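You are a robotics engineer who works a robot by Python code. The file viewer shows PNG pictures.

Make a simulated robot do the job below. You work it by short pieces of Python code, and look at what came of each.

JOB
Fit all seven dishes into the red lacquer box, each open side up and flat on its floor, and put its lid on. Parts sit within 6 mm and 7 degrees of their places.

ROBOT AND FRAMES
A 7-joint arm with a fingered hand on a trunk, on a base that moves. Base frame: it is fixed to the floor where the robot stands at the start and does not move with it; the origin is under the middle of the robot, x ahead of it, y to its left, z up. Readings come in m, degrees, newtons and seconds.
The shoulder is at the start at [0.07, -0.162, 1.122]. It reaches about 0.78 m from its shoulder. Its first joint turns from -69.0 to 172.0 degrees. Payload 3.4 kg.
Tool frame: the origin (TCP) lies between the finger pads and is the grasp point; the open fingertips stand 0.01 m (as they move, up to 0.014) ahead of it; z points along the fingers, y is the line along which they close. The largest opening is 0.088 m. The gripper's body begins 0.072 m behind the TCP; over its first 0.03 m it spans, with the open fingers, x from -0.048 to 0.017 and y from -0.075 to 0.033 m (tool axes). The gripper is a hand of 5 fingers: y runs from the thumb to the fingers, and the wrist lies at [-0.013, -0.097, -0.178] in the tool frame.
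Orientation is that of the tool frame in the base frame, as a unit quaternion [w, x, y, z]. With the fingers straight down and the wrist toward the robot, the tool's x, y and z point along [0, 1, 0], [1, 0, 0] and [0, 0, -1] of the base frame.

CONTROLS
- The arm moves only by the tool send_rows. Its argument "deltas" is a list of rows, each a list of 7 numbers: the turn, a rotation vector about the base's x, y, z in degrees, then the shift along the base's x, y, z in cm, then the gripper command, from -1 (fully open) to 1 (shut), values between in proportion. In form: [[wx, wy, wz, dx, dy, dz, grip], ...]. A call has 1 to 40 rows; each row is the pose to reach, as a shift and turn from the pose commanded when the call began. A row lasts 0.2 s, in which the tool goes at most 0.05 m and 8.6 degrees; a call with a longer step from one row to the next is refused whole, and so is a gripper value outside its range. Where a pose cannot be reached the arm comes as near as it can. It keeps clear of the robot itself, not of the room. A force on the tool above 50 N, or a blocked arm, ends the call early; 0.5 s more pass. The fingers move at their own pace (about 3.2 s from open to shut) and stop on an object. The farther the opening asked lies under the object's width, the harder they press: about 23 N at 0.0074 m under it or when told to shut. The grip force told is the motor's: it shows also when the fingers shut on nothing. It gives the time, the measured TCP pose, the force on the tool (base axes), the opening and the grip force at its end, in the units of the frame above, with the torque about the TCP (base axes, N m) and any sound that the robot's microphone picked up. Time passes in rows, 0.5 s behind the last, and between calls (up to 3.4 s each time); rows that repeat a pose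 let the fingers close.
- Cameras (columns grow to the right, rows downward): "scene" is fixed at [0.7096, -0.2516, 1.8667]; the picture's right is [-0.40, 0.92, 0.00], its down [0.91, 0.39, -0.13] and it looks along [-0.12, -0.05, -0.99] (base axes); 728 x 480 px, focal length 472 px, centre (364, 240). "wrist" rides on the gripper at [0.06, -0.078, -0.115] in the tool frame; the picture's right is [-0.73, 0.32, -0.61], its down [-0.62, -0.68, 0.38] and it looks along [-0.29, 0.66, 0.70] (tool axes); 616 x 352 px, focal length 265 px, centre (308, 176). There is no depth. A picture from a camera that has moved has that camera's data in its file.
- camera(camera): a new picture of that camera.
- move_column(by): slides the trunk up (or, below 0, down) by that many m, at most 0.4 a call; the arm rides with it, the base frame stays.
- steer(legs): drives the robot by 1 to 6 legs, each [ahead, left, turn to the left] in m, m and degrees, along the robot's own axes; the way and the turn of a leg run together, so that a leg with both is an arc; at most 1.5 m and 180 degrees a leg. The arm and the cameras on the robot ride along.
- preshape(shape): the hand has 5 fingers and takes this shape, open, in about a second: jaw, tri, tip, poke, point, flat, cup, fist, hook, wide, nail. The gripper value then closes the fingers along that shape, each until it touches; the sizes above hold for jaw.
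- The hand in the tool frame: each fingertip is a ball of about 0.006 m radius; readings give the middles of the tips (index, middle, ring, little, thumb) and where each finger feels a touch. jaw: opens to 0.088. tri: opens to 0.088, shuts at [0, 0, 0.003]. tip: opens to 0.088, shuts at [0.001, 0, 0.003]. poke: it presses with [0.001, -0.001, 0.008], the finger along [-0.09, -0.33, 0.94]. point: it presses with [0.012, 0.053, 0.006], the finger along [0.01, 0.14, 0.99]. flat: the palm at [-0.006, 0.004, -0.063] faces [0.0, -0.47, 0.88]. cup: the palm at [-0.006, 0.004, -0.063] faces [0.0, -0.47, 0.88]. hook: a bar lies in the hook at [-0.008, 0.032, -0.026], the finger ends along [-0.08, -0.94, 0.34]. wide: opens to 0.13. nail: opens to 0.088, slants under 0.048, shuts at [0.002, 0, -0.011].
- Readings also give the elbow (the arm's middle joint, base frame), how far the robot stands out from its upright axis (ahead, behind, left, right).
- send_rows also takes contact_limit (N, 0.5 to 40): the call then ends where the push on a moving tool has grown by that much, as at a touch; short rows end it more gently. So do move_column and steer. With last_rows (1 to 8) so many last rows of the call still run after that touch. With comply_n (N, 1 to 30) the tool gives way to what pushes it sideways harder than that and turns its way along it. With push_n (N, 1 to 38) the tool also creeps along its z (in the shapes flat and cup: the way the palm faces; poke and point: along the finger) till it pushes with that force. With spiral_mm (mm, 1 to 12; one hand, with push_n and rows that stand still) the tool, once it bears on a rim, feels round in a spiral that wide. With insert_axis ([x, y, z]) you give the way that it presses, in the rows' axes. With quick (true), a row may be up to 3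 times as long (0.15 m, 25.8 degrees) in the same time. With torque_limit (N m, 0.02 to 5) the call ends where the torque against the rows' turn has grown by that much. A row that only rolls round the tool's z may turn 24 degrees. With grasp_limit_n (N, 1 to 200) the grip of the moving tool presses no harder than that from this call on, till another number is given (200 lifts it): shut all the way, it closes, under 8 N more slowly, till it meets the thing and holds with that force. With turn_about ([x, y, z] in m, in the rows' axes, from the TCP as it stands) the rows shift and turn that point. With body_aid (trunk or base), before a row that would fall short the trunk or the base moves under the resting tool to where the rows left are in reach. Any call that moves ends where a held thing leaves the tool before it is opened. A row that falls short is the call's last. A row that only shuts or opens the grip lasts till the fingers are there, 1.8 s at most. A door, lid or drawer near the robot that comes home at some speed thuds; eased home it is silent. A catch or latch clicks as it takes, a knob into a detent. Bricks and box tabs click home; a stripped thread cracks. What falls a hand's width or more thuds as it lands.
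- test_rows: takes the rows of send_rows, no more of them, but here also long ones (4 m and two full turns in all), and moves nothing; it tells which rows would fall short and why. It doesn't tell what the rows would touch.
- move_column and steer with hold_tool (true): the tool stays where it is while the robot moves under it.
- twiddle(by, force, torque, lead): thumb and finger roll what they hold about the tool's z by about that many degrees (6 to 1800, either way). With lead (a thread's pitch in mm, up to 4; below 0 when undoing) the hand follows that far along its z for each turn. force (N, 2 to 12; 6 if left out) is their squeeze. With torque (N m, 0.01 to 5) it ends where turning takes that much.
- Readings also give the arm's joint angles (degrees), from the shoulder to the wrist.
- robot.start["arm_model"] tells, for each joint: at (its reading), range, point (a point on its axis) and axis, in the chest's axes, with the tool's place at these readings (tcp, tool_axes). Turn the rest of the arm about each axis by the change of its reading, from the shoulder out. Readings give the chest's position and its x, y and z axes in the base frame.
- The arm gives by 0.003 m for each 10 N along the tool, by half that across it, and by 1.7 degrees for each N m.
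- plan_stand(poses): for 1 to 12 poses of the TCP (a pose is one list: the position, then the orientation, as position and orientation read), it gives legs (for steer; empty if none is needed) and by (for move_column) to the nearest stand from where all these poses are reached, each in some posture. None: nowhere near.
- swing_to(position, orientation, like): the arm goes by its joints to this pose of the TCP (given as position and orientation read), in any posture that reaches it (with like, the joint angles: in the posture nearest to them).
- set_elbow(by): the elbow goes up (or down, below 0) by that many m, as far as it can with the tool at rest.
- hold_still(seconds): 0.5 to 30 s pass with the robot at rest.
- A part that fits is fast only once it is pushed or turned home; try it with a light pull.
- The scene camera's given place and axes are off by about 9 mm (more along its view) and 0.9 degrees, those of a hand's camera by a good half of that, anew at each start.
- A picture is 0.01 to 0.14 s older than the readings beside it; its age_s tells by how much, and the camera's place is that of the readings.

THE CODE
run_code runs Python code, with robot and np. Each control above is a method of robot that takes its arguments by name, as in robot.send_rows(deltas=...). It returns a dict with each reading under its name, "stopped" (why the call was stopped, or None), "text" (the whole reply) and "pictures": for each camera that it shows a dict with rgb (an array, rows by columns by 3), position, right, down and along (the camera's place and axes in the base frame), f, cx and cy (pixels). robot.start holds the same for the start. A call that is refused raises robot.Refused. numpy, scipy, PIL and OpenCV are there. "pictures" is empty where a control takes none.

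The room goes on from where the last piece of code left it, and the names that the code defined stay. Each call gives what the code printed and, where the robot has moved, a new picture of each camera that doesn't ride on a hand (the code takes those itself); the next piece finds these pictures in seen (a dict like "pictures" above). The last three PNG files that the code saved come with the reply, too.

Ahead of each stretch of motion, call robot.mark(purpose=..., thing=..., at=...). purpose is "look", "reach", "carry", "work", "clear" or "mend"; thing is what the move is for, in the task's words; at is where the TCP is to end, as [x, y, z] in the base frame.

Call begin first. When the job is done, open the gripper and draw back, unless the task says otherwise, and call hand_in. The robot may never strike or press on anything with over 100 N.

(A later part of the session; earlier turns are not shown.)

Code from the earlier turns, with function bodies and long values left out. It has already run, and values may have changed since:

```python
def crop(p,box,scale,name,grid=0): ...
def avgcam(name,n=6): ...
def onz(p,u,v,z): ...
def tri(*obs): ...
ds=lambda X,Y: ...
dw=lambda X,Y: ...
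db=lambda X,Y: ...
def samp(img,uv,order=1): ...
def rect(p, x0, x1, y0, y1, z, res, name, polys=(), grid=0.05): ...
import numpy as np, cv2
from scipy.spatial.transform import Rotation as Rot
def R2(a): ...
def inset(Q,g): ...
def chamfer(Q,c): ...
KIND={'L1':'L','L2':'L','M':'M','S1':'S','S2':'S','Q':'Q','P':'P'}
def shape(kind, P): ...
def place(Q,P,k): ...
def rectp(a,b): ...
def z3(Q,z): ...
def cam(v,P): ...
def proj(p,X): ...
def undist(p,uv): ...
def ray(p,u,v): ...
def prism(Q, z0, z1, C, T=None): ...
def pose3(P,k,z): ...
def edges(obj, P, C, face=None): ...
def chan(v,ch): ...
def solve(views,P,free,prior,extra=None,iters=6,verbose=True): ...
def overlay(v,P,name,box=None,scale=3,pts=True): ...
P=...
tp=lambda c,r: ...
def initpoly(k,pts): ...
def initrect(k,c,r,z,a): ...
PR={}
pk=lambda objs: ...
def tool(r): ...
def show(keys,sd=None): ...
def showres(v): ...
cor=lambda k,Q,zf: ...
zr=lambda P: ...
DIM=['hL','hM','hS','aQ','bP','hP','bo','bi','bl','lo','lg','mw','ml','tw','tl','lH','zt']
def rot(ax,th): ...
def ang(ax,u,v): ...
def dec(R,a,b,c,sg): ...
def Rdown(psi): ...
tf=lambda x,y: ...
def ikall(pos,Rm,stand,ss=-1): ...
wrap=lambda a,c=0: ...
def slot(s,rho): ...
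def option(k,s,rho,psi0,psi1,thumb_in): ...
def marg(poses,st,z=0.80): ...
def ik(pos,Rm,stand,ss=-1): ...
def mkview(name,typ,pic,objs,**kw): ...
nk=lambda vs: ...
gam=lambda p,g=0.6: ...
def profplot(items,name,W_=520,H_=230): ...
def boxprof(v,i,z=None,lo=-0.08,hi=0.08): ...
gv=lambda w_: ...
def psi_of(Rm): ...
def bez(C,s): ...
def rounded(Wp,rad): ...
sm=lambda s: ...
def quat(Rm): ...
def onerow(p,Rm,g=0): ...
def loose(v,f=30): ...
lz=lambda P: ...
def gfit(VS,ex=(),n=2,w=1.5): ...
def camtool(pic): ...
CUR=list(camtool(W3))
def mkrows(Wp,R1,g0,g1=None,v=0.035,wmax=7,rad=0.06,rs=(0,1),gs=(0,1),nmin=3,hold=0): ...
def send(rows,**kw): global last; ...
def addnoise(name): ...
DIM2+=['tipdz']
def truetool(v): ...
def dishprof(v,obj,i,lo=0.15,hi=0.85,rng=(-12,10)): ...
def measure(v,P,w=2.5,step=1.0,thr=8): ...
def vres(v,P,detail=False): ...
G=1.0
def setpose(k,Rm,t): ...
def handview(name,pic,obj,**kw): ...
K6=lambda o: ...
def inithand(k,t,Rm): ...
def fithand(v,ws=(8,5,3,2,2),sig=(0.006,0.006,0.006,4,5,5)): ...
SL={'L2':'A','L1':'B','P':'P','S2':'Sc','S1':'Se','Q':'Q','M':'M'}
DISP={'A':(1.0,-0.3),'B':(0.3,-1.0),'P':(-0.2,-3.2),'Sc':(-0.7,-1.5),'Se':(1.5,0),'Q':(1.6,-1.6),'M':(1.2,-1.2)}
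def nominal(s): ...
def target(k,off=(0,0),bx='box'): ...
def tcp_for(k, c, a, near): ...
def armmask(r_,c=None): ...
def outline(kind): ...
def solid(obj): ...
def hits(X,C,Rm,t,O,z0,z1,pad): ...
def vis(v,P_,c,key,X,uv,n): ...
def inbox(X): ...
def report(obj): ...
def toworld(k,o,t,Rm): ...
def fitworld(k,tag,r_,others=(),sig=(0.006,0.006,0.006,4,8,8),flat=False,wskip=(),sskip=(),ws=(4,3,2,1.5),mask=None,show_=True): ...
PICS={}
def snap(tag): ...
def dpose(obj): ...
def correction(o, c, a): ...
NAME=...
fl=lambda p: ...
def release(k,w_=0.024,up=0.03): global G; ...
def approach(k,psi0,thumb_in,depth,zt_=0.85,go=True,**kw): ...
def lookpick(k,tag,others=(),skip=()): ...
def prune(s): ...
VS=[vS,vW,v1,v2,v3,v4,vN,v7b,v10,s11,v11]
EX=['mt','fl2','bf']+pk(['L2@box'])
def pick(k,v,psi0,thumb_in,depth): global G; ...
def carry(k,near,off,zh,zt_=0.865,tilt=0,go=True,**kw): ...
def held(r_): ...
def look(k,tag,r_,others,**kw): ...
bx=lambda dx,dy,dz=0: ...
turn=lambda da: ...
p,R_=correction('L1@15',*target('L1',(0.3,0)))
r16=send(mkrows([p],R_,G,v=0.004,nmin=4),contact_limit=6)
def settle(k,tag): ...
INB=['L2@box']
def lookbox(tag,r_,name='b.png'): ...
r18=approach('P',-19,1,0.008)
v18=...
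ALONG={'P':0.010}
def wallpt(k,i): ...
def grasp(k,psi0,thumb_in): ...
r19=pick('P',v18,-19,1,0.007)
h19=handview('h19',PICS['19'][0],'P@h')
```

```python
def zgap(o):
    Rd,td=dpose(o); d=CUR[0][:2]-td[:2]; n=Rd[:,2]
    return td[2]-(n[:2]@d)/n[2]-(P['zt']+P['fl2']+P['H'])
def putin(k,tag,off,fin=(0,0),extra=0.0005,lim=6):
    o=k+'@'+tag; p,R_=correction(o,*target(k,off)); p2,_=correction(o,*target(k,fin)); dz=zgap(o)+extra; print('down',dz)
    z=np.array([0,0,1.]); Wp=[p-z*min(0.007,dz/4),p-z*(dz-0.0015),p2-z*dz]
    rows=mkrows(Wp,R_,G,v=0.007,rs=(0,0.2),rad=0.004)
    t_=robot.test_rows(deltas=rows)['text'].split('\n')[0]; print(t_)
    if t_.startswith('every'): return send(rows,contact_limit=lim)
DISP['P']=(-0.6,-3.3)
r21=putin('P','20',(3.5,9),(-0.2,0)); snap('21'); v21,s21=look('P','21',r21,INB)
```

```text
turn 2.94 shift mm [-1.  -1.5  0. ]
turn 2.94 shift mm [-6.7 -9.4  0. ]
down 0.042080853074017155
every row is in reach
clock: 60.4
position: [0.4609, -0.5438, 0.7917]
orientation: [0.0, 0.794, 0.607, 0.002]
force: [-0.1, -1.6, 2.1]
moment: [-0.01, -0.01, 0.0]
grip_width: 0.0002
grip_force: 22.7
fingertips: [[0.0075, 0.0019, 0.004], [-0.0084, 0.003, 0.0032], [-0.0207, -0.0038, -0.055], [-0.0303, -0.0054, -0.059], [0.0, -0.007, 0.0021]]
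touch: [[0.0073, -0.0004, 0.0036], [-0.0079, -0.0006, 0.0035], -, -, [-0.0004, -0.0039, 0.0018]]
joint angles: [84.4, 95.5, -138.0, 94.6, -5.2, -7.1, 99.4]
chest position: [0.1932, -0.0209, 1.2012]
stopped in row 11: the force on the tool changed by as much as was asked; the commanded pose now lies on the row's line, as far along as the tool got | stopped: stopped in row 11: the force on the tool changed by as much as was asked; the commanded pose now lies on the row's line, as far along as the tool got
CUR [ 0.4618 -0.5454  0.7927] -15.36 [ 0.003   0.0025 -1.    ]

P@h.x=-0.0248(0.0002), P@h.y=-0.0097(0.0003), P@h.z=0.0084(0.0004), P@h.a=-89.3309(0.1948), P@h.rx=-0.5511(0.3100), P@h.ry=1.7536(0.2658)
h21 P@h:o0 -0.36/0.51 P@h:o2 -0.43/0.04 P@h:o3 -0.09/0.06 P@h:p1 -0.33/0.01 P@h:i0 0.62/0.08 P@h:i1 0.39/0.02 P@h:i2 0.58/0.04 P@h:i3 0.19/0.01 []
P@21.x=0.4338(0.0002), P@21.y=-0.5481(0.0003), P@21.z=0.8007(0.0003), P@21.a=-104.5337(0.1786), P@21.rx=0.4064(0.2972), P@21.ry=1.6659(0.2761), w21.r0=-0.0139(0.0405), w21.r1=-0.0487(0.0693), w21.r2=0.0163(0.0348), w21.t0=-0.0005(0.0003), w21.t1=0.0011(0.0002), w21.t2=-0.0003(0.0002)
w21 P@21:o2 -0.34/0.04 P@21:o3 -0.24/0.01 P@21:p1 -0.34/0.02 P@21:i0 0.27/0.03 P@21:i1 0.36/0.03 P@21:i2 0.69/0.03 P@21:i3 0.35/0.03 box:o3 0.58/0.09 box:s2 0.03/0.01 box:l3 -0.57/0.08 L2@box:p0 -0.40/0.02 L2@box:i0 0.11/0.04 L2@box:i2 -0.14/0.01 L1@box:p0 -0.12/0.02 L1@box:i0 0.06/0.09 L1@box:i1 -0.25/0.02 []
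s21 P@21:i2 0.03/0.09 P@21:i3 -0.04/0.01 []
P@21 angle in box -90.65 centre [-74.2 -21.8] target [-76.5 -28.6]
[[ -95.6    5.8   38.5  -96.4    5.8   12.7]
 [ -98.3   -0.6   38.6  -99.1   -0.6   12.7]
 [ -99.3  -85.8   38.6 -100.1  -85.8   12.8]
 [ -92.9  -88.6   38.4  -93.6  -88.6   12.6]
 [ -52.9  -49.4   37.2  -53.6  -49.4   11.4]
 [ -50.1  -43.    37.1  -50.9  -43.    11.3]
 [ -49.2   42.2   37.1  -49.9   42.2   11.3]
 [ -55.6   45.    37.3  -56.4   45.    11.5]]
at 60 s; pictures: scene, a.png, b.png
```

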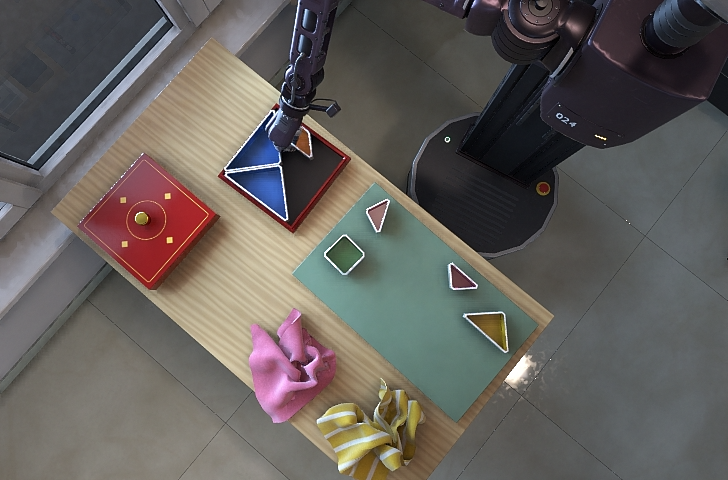

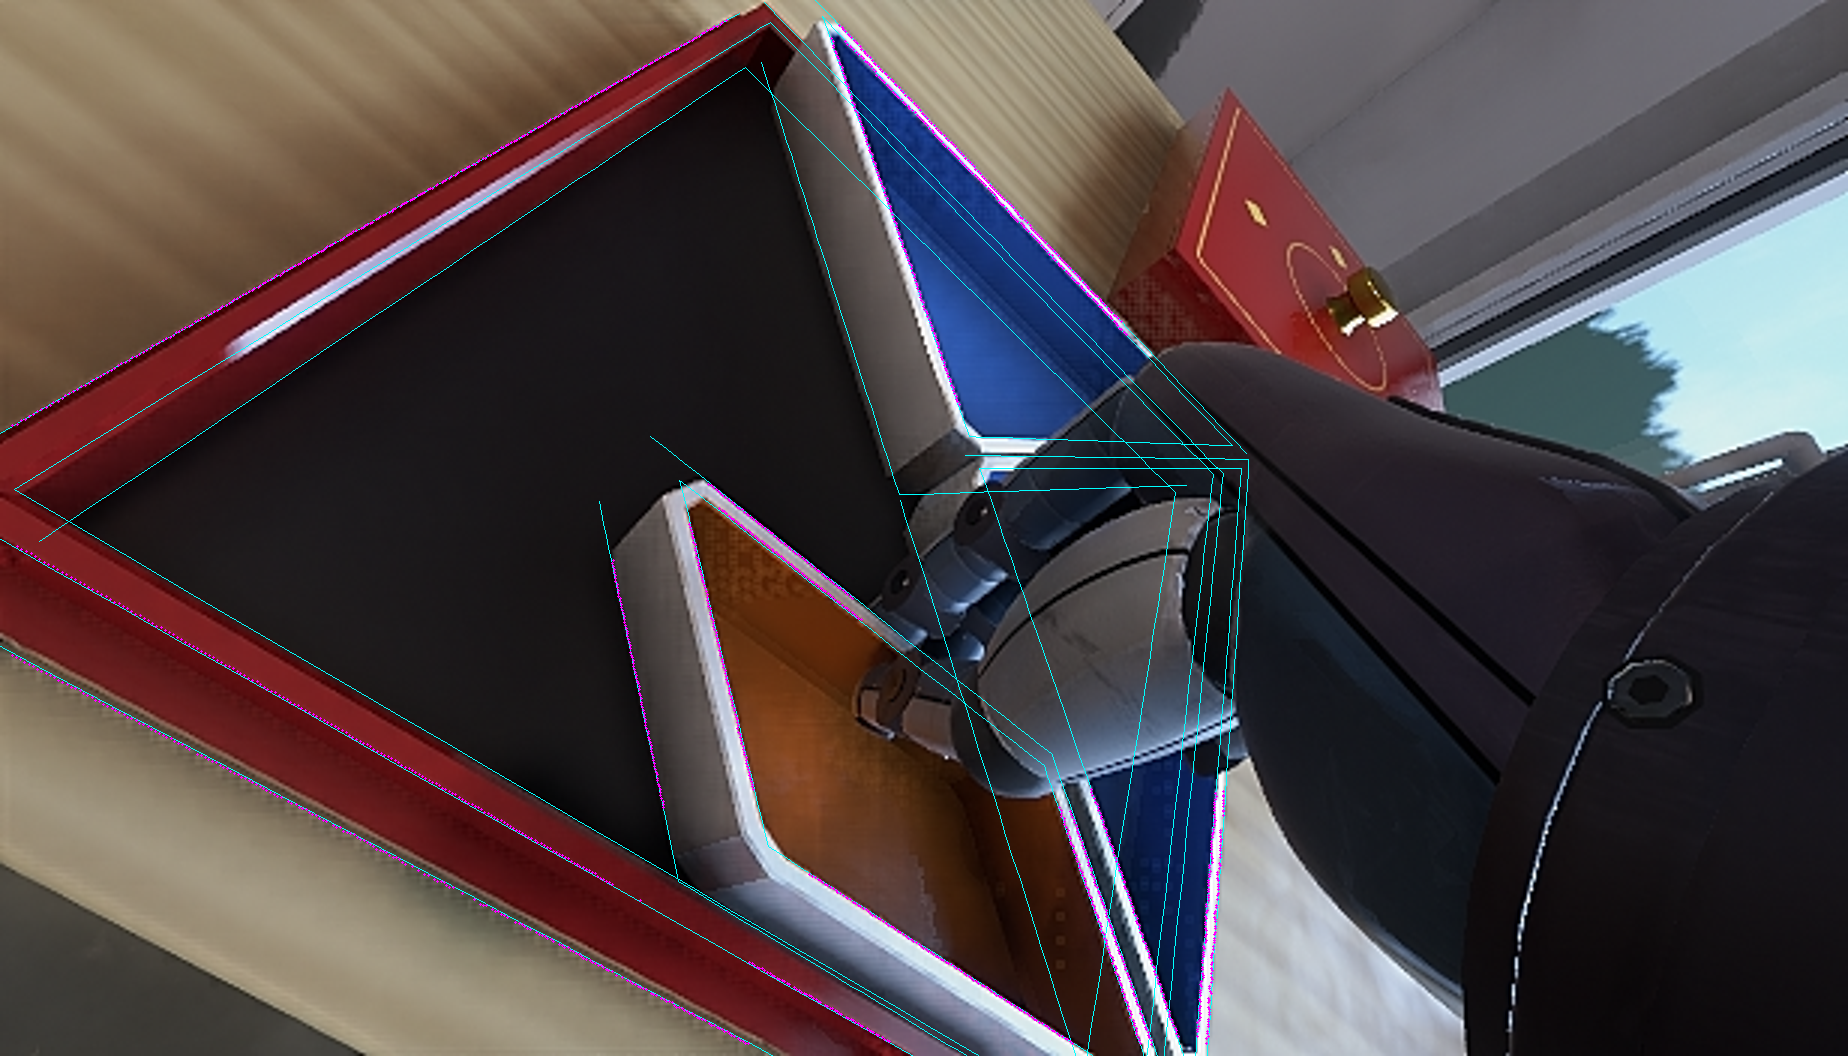

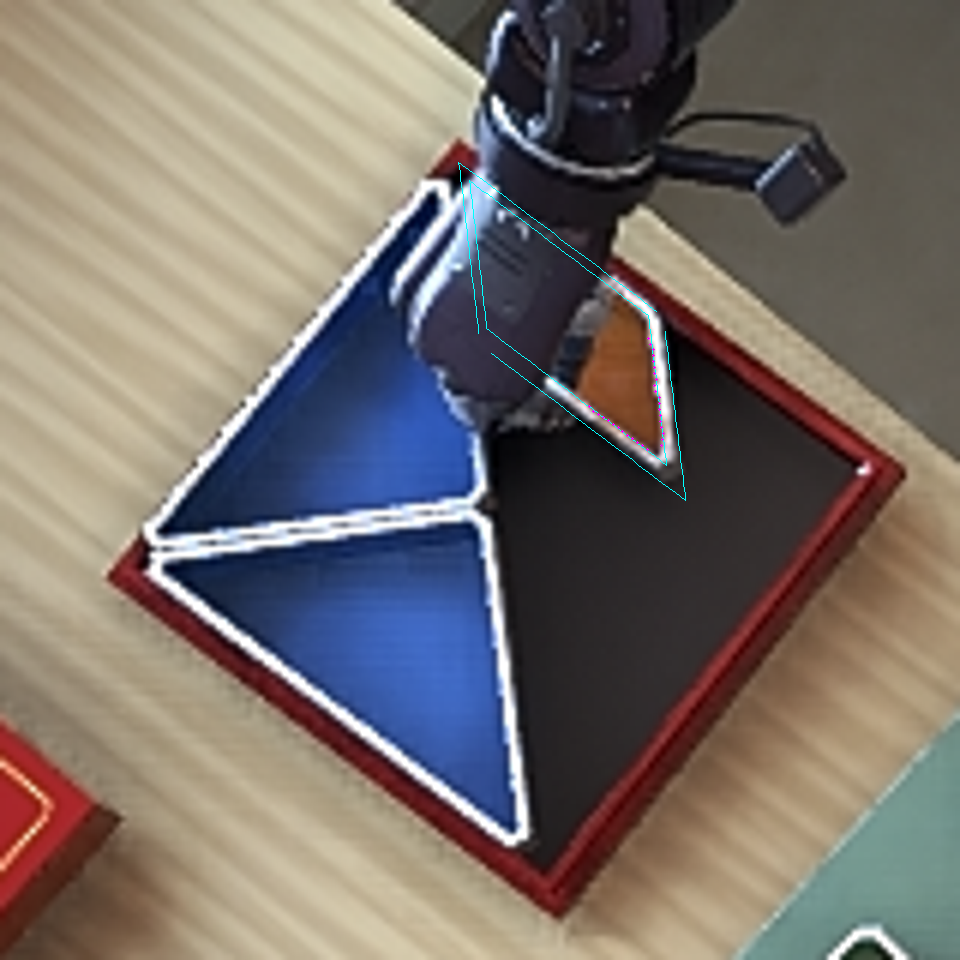

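```python
def correction(o,c,a,zref=-0.026):
    sym={'Q':90,'P':180}.get(o.split('@')[0],360); da=(a-P[o+'.a']+sym/2)%sym-sym/2
    Rd,td=dpose(o); m=(td+Rd@[0,0,zref])[:2]
    p=CUR[0].copy(); p[:2]=c+R2(da)@(p[:2]-m); print('turn',round(da,2),'shift mm',((p-CUR[0])*1000).round(1))
    return p,Rot.from_rotvec([0,0,np.radians(da)]).as_matrix()@CUR[1]
p,R_=correction('P@21',*target('P',(-0.2,0))); p[2]+=0.0004
r22=send(mkrows([p],R_,G,v=0.004,nmin=4),contact_limit=6); snap('22')
v22,s22=look('P','22',r22,INB)
```

```text
turn 0.65 shift mm [-3.3 -5.9  0. ]
clock: 61.7
position: [0.457, -0.5466, 0.7921]
orientation: [0.001, 0.791, 0.611, 0.004]
force: [0.4, 2.6, 4.6]
moment: [-0.04, -0.04, 0.0]
grip_width: 0.0002
grip_force: 22.8
fingertips: [[0.0075, 0.0019, 0.004], [-0.0084, 0.003, 0.0032], [-0.0207, -0.0038, -0.055], [-0.0303, -0.0054, -0.059], [0.0, -0.007, 0.0021]]
touch: [[0.0076, -0.0002, 0.0039], [-0.0082, 0.0, 0.0036], -, -, [-0.0001, -0.0047, 0.0016]]
joint angles: [87.5, 95.8, -140.9, 93.1, -7.6, -5.1, 101.1]
chest position: [0.1933, -0.0189, 1.2015] | stopped: None
CUR [ 0.4594 -0.5483  0.7918] -14.65 [ 0.0054  0.0074 -1.    ]

P@h.x=-0.0246(0.0003), P@h.y=-0.0091(0.0003), P@h.z=0.0081(0.0004), P@h.a=-89.5995(0.1710), P@h.rx=-0.6800(0.3094), P@h.ry=0.8796(0.2842)
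h22 P@h:o0 -1.34/0.10 P@h:o2 -0.49/0.06 P@h:o3 -0.06/0.01 P@h:p1 -0.34/0.04 P@h:i0 1.16/0.02 P@h:i1 0.43/0.04 P@h:i2 0.46/0.07 P@h:i3 0.14/0.03 []
P@22.x=0.4322(0.0003), P@22.y=-0.5514(0.0003), P@22.z=0.8003(0.0003), P@22.a=-104.4248(0.1812), P@22.rx=0.0346(0.3009), P@22.ry=0.9756(0.2859), w22.r0=-0.0217(0.0406), w22.r1=0.0743(0.0688), w22.r2=-0.0070(0.0318), w22.t0=0.0002(0.0003), w22.t1=0.0006(0.0002), w22.t2=-0.0002(0.0002)
w22 P@22:o2 -0.33/0.03 P@22:o3 -0.36/0.01 P@22:p1 -0.40/0.02 P@22:i0 0.44/0.06 P@22:i1 0.36/0.03 P@22:i2 0.66/0.05 P@22:i3 0.15/0.01 box:o3 0.55/0.06 box:s2 0.29/0.01 box:l3 -0.63/0.09 L2@box:p0 -0.45/0.02 L2@box:i0 0.13/0.02 L2@box:i2 -0.14/0.02 L1@box:o1 0.26/0.83 L1@box:p0 -0.06/0.02 L1@box:i0 0.04/0.12 L1@box:i1 -0.29/0.03 L1@box:i2 0.14/0.12 []
s22 P@22:i2 0.11/0.06 P@22:i3 0.11/0.04 []
P@22 angle in box -90.54 centre [-75.1 -25.3] target [-76.5 -28.6]
[[ -96.5    2.3   37.8  -96.9    2.2   12. ]
 [ -99.2   -4.2   37.8  -99.7   -4.3   12. ]
 [-100.   -89.4   38.2 -100.5  -89.5   12.3]
 [ -93.6  -92.1   38.1  -94.   -92.2   12.2]
 [ -53.7  -52.9   37.3  -54.1  -53.    11.4]
 [ -50.9  -46.5   37.2  -51.3  -46.6   11.4]
 [ -50.1   38.7   36.9  -50.5   38.6   11.1]
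 [ -56.6   41.5   37.   -57.    41.4   11.1]]
at 62 s; pictures: scene, a.png, b.png
```

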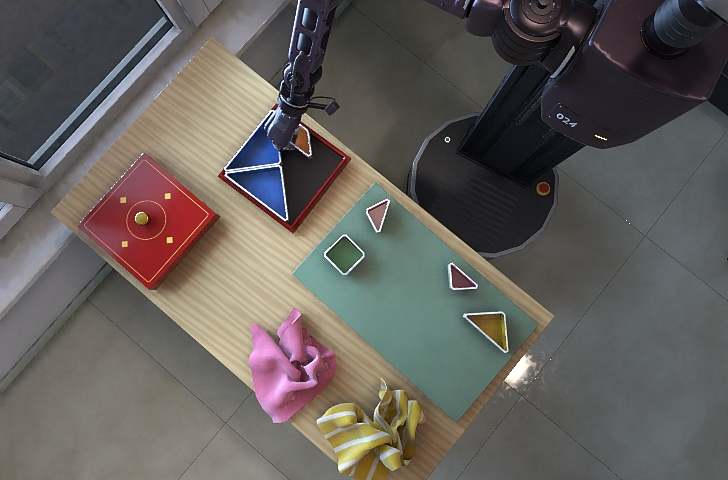

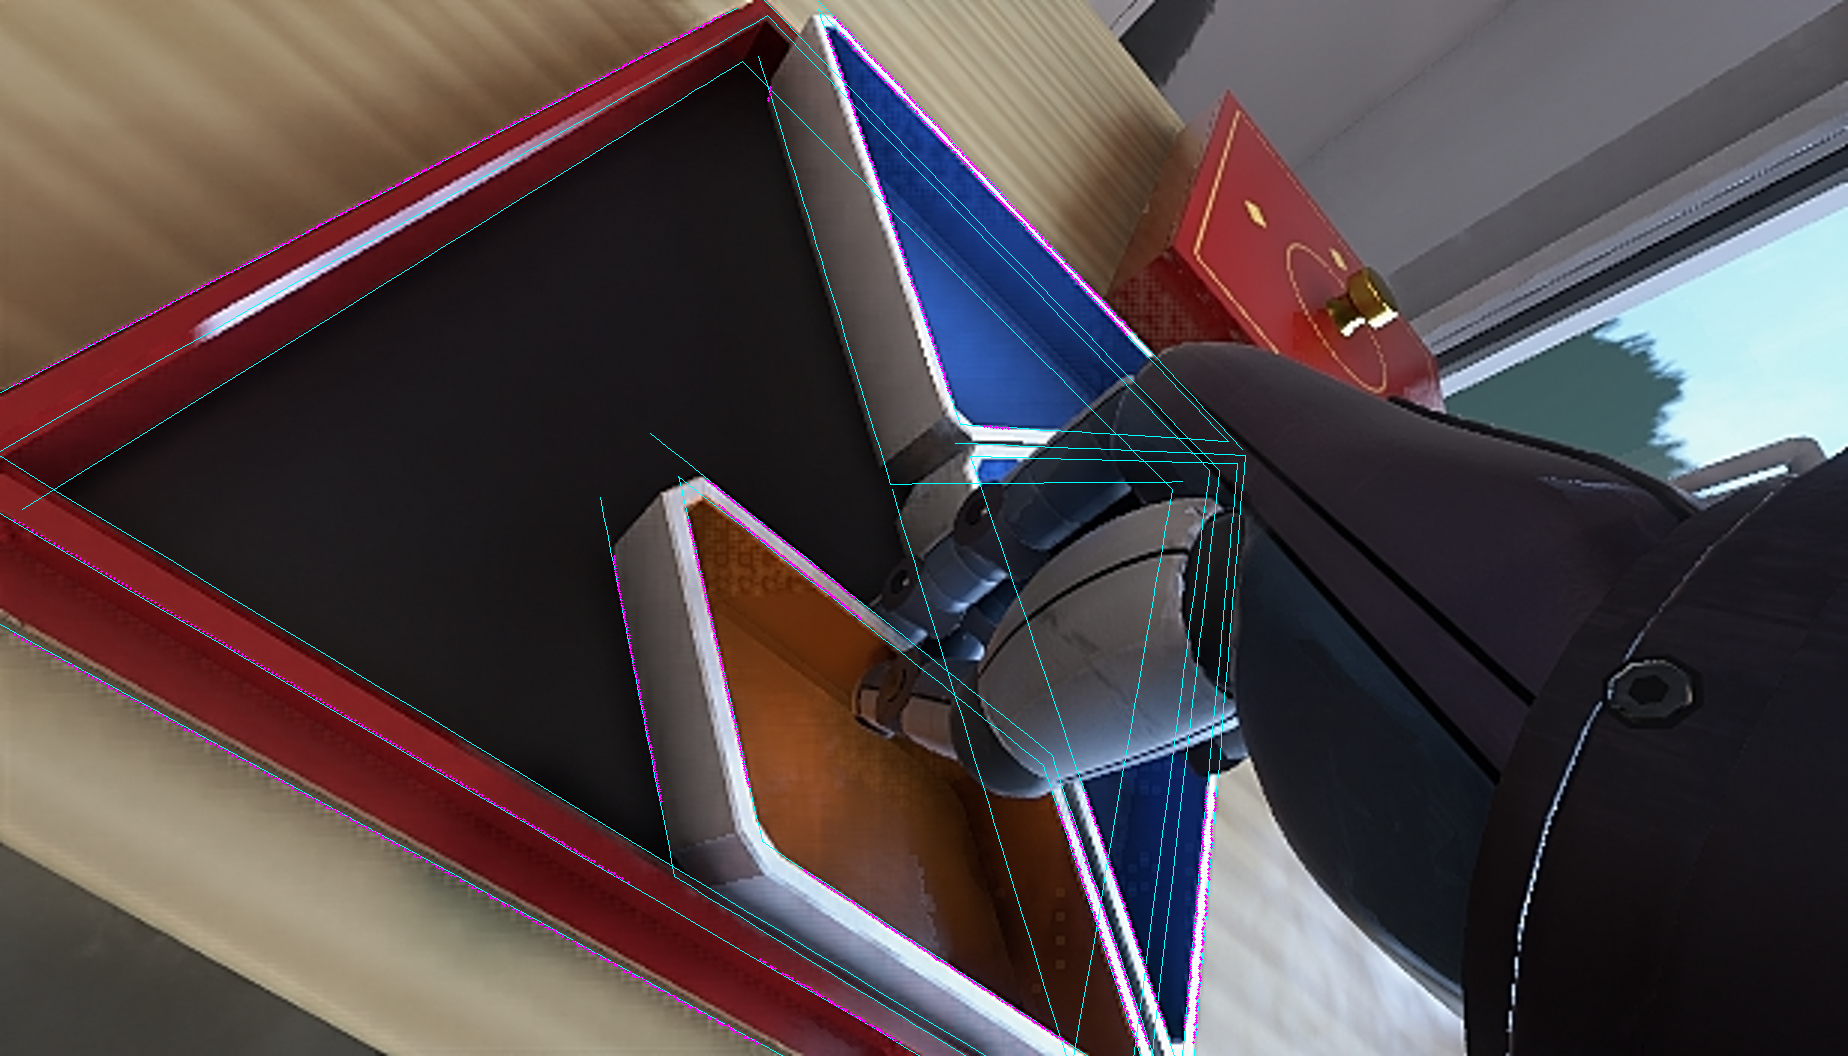

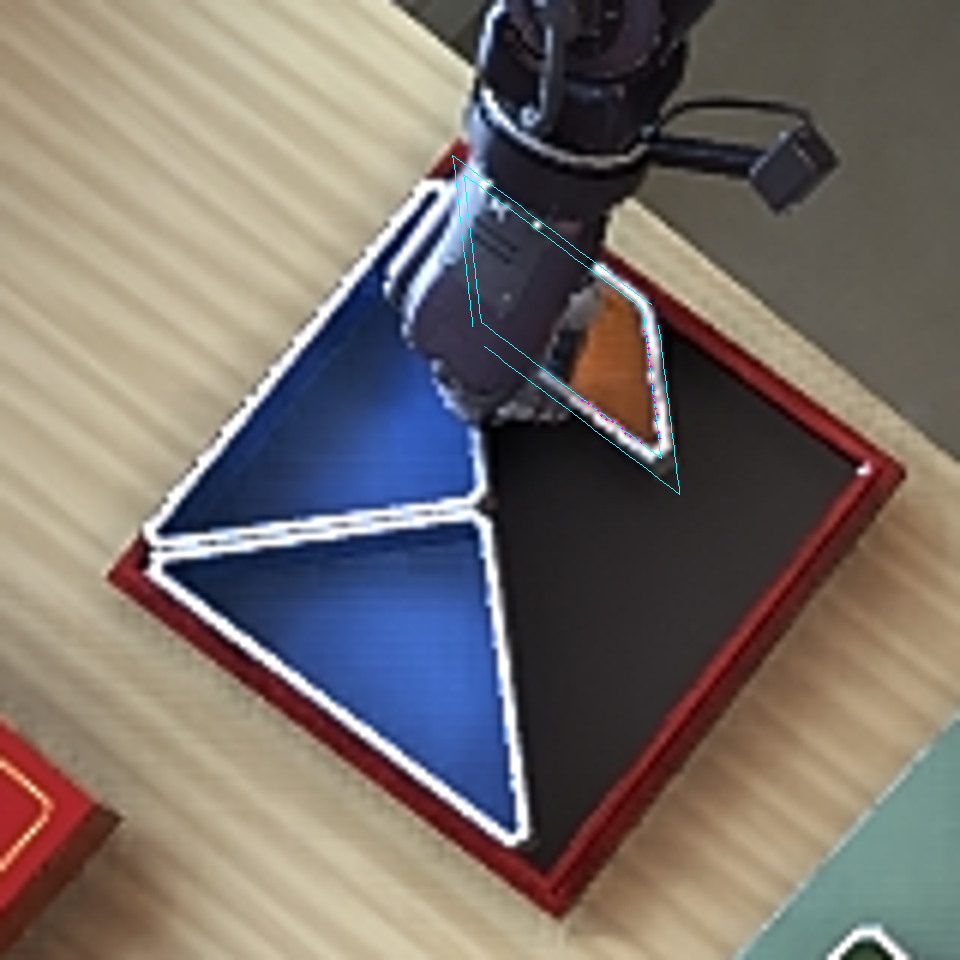

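```python
r23=send(mkrows([CUR[0]+bx(-0.3,-1.5,1.8)],turn(0.3),G,v=0.004,nmin=3),contact_limit=8); snap('23')
v23,s23=look('P','23',r23,INB)
```

```text
clock: 63.2
position: [0.4571, -0.5508, 0.7928]
orientation: [0.004, 0.789, 0.615, 0.001]
force: [-0.7, 0.5, -1.0]
moment: [0.03, -0.02, 0.0]
grip_width: 0.0002
grip_force: 22.8
fingertips: [[0.0075, 0.0019, 0.004], [-0.0084, 0.003, 0.0032], [-0.0207, -0.0038, -0.055], [-0.0303, -0.0054, -0.059], [0.0, -0.007, 0.0021]]
touch: [[0.007, 0.0001, 0.0037], [-0.0078, 0.0, 0.0031], -, -, [0.0001, -0.0042, 0.0026]]
joint angles: [83.7, 96.1, -137.0, 93.4, -6.3, -5.1, 99.0]
chest position: [0.1924, -0.0199, 1.2019] | stopped: None
CUR [ 0.4564 -0.5503  0.7941] -14.22 [ 0.0009 -0.0049 -1.    ]

P@h.x=-0.0254(0.0002), P@h.y=-0.0096(0.0003), P@h.z=0.0083(0.0004), P@h.a=-89.5890(0.1978), P@h.rx=1.1302(0.3099), P@h.ry=1.3470(0.2696)
h23 P@h:o0 0.16/0.55 P@h:o2 -0.31/0.02 P@h:o3 -0.38/0.02 P@h:p1 -0.68/0.01 P@h:i0 0.05/0.04 P@h:i1 0.38/0.04 P@h:i2 0.74/0.02 P@h:i3 0.26/0.03 []
P@23.x=0.4301(0.0002), P@23.y=-0.5554(0.0003), P@23.z=0.8013(0.0003), P@23.a=-103.8154(0.1799), P@23.rx=1.1343(0.2967), P@23.ry=0.8695(0.2802), w23.r0=0.1064(0.0421), w23.r1=-0.0296(0.0697), w23.r2=0.0590(0.0324), w23.t0=0.0012(0.0003), w23.t1=0.0010(0.0002), w23.t2=0.0019(0.0002)
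w23 P@23:o2 -0.33/0.03 P@23:o3 -0.32/0.02 P@23:p1 -0.68/0.01 P@23:i0 0.15/0.06 P@23:i1 0.37/0.05 P@23:i2 0.70/0.02 P@23:i3 0.22/0.01 box:o3 0.61/0.05 box:s2 0.33/0.02 box:l3 -0.59/0.08 L2@box:o1 -0.13/0.07 L2@box:p0 -0.34/0.02 L2@box:i0 0.24/0.02 L1@box:o1 1.34/0.01 L1@box:p0 -0.01/0.02 L1@box:i0 0.07/0.11 L1@box:i1 -0.35/0.01 L1@box:i2 0.14/0.03 []
s23 P@23:i2 -0.01/0.00 P@23:i3 -0.01/0.03 []
P@23 angle in box -89.93 centre [-76.1 -29.8] target [-76.5 -28.6]
[[ -97.8   -2.4   39.3  -98.3   -2.    13.5]
 [-100.5   -8.9   39.3 -101.    -8.5   13.5]
 [-100.4  -94.1   38.  -100.9  -93.7   12.1]
 [ -93.9  -96.8   37.8  -94.4  -96.4   12. ]
 [ -54.4  -57.2   37.6  -54.9  -56.8   11.8]
 [ -51.7  -50.7   37.7  -52.2  -50.3   11.9]
 [ -51.8   34.5   39.   -52.3   34.9   13.2]
 [ -58.3   37.2   39.2  -58.8   37.6   13.4]]
at 63 s; pictures: scene, a.png, b.png
```

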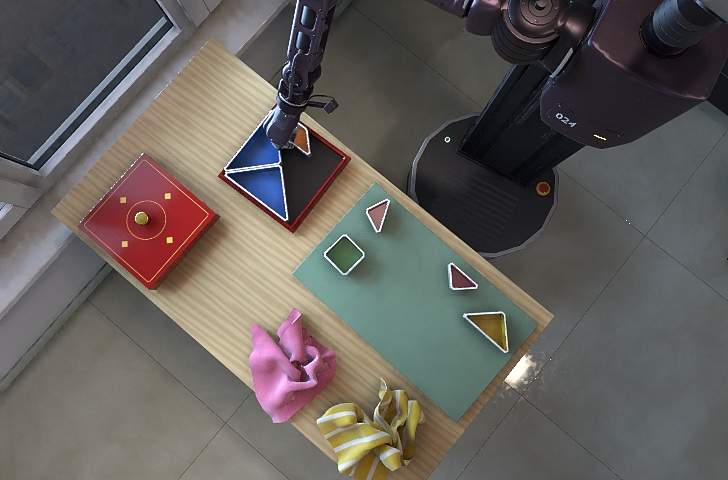

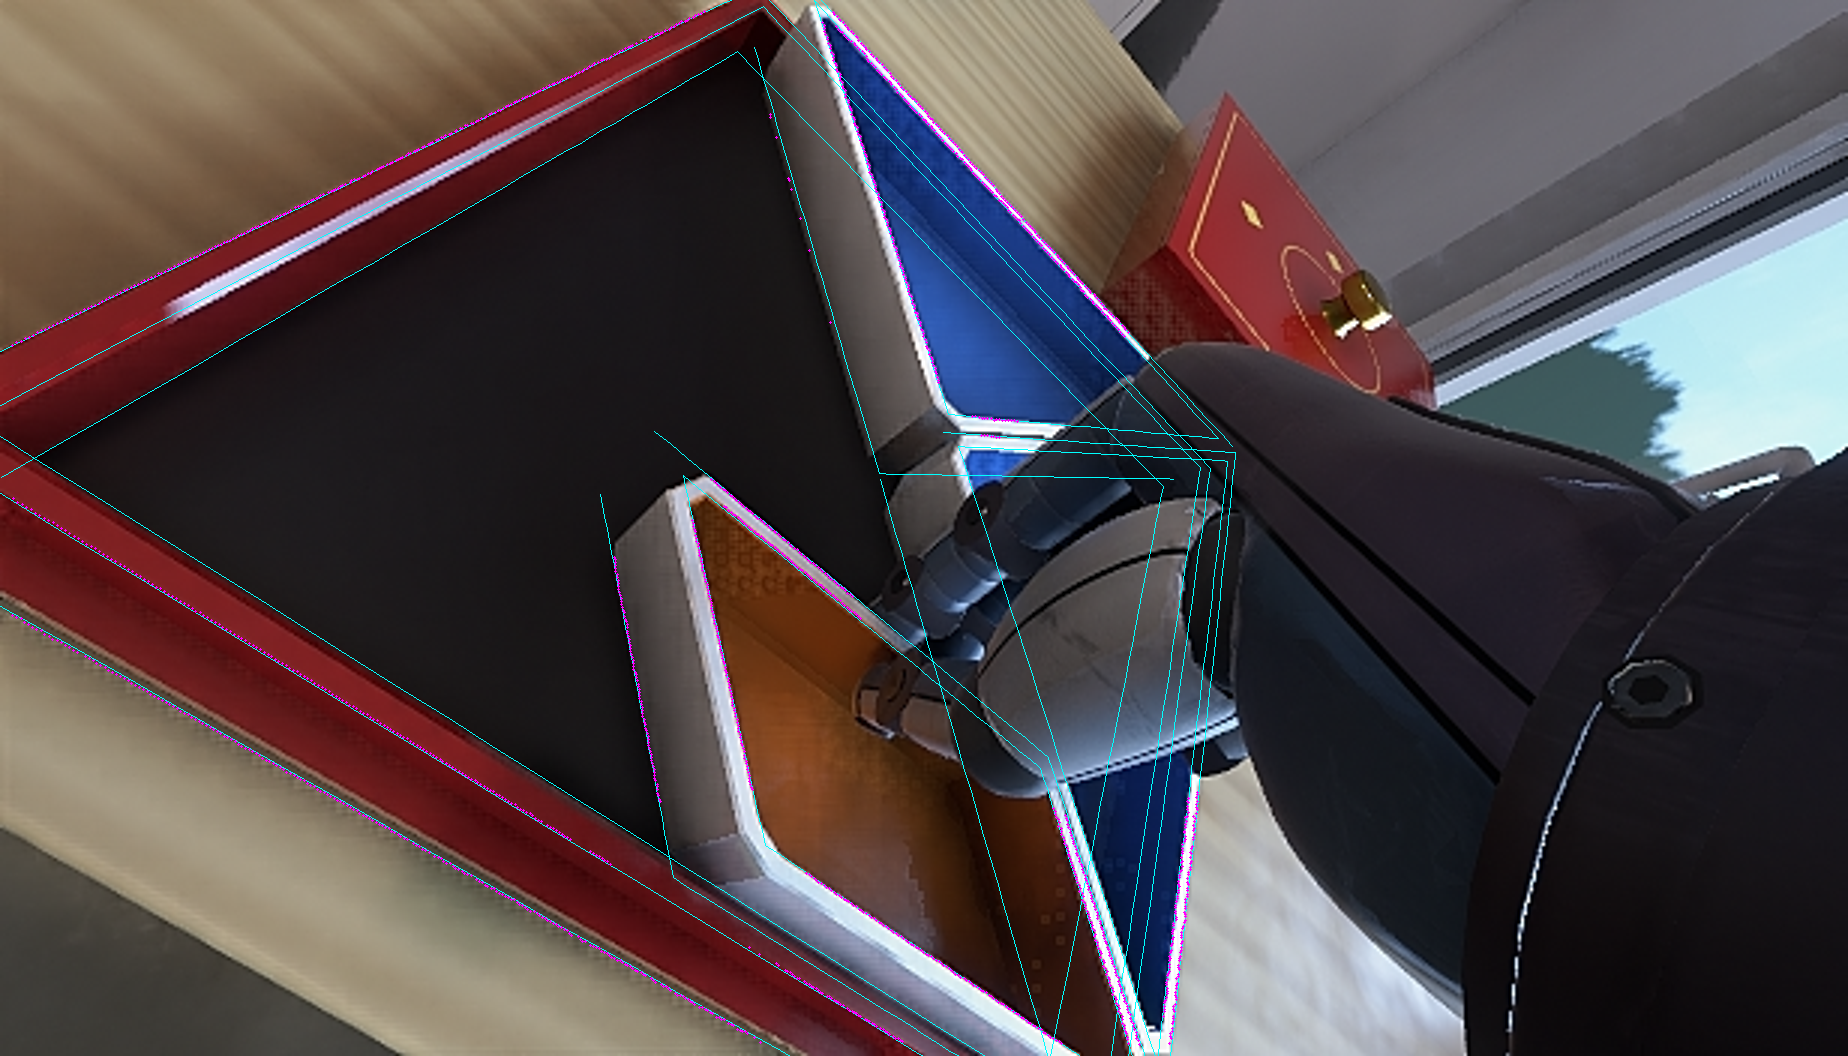

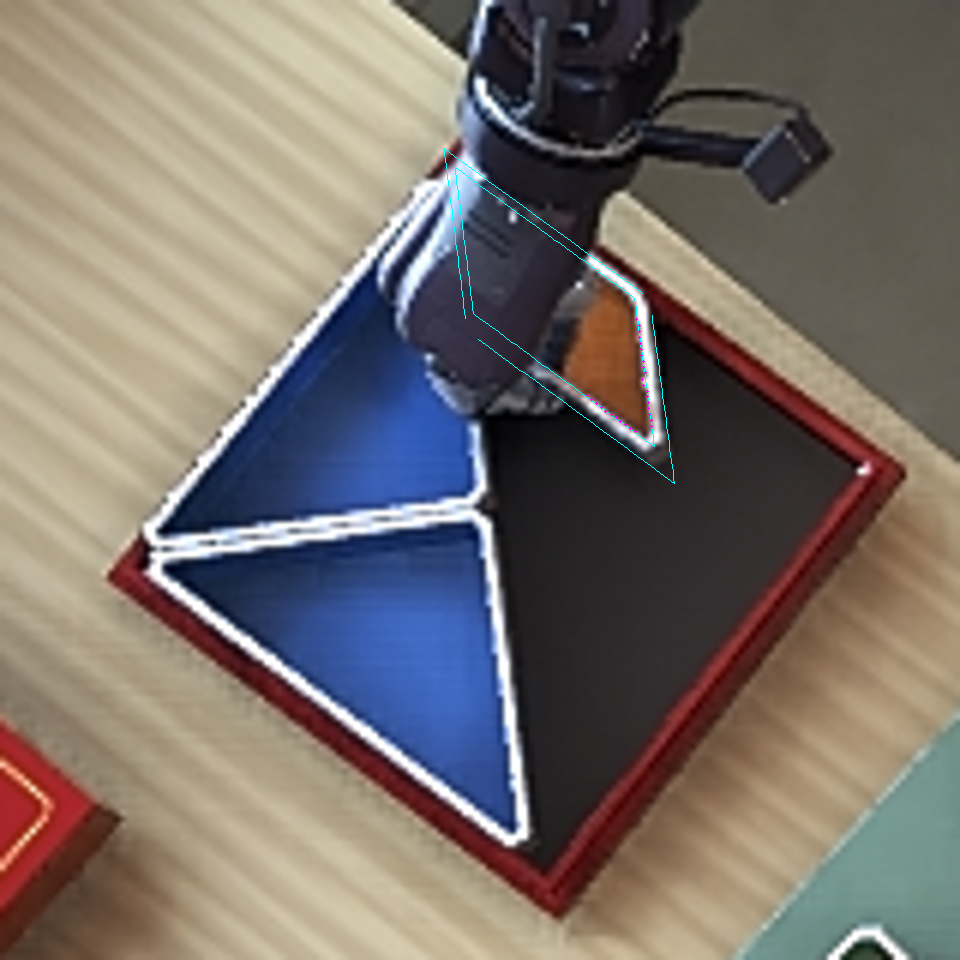

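```python
settle('P','23')
r24=release('P',0.014); snap('24')
def approach(k,psi0,thumb_in,depth,zt_=0.845,go=True,w_=0.02,**kw):
    global G
    g,ps=grasp(k,psi0,thumb_in); zh=zr(P)+0.022
    rows=mkrows([(*CUR[0][:2],max(zt_,CUR[0][2])),(*g,zt_),(*g,zh)],Rdown(ps),G,gv(w_),v=0.045,wmax=7.5,rad=0.08,gs=(0.2,0.3),**kw)
    t_=robot.test_rows(deltas=rows+[list(np.array(rows[-1])+[0,0,0,0,0,-(2.2+depth*100),0])])['text'].split('\n')[0]; print(g,ps,len(rows),t_)
    if go and t_.startswith('every'):
        robot.mark(purpose='reach',thing=NAME[k],at=fl([*g,zr(P)-depth])); G=gv(w_); return send(rows)
r25=approach('S2',26,1,0.007)
if r25:
    snap('25'); v25=lookpick('S2','25',['M']); s25=lookbox('25',r25)
```

```text
clock: 65.2
position: [0.4576, -0.5507, 0.8231]
orientation: [0.004, 0.789, 0.615, 0.001]
force: [-0.9, -0.3, 0.6]
moment: [-0.01, 0.03, 0.01]
grip_width: 0.0146
grip_force: 0.1
fingertips: [[0.0063, 0.0129, 0.0027], [-0.0067, 0.0134, 0.0034], [-0.021, -0.0057, -0.0469], [-0.0298, -0.0059, -0.0524], [-0.0002, -0.0139, 0.0023]]
joint angles: [52.0, 98.8, -104.1, 97.8, 10.2, -5.3, 84.7]
chest position: [0.1923, -0.0197, 1.2019] | stopped: None
CUR [ 0.4582 -0.5521  0.8234] -14.27 [ 0.0001 -0.0051 -1.    ]

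[ 0.6152 -0.0589] 26.45387706428184 19 every row is in reach
clock: 70.0
position: [0.6138, -0.0561, 0.8222]
orientation: [-0.001, 0.526, 0.85, 0.004]
force: [-0.5, -0.6, -0.2]
moment: [-0.03, 0.0, -0.01]
grip_width: 0.0195
grip_force: 0.1
fingertips: [[0.0077, 0.0159, 0.0028], [-0.0067, 0.0161, 0.0028], [-0.021, -0.0057, -0.0469], [-0.0316, -0.0076, -0.0516], [-0.0002, -0.016, 0.0022]]
joint angles: [46.2, 35.1, -80.8, 115.8, 21.9, -65.0, 53.1]
chest position: [0.1946, -0.0193, 1.202] | stopped: None
CUR [ 0.6131 -0.0576  0.8232] 26.47 [ 0.0016  0.005  -1.    ]

w25.r0=0.0103, w25.r1=-0.0166, w25.r2=-0.0104, w25.t0=0.0007, w25.t1=-0.0016, w25.t2=0.0017
w25 S2:o0 -0.21/0.03 S2:o1 -0.36/0.00 S2:o2 0.12/0.02 S2:i0 0.16/0.01 S2:i1 0.25/0.01 S2:i2 -0.16/0.01 mat:o1 0.13/0.00 mat:o2 0.10/0.06 mat:o3 -0.06/0.00 M:o1 -0.09/0.05 M:o2 1.52/0.07 M:p0 -0.43/0.01 M:i0 0.01/0.02 M:i1 -0.16/0.19 M:i2 -0.09/0.04 []
true tool [ 0.6152 -0.0564  0.823 ] 26.49276950738217
box moved [np.float64(-0.0001), np.float64(0.0002), np.float64(-0.0466)]
s25 L2@box:i0 -0.14/0.01 L2@box:i1 -0.04/0.02 L2@box:i2 -0.15/0.05 L1@box:i0 -0.10/0.02 L1@box:i1 -0.07/0.02 L1@box:i2 -0.07/0.01 P@box:i0 -0.09/0.04 P@box:i1 -0.05/0.03 P@box:i2 -0.08/0.02 P@box:i3 -0.04/0.09 box:o1 -0.12/0.03 box:o2 0.09/0.02 box:s3 -0.00/0.04 box:l1 0.90/0.27 box:l2 -0.05/0.04 box:i2 -0.03/0.07 box:i3 0.04/0.05 []
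L2@box angle 0.03 centre [  3.2 -68.4] off nominal [ 3.2 -1.2]
L1@box angle 89.98 centre [68.1 -1.3] off nominal [ 0.8 -1.3]
P@box angle -90.16 centre [-76.2 -29.6] off nominal [-0.3 -4.3]
at 70 s; pictures: scene, a.png, b.png
```

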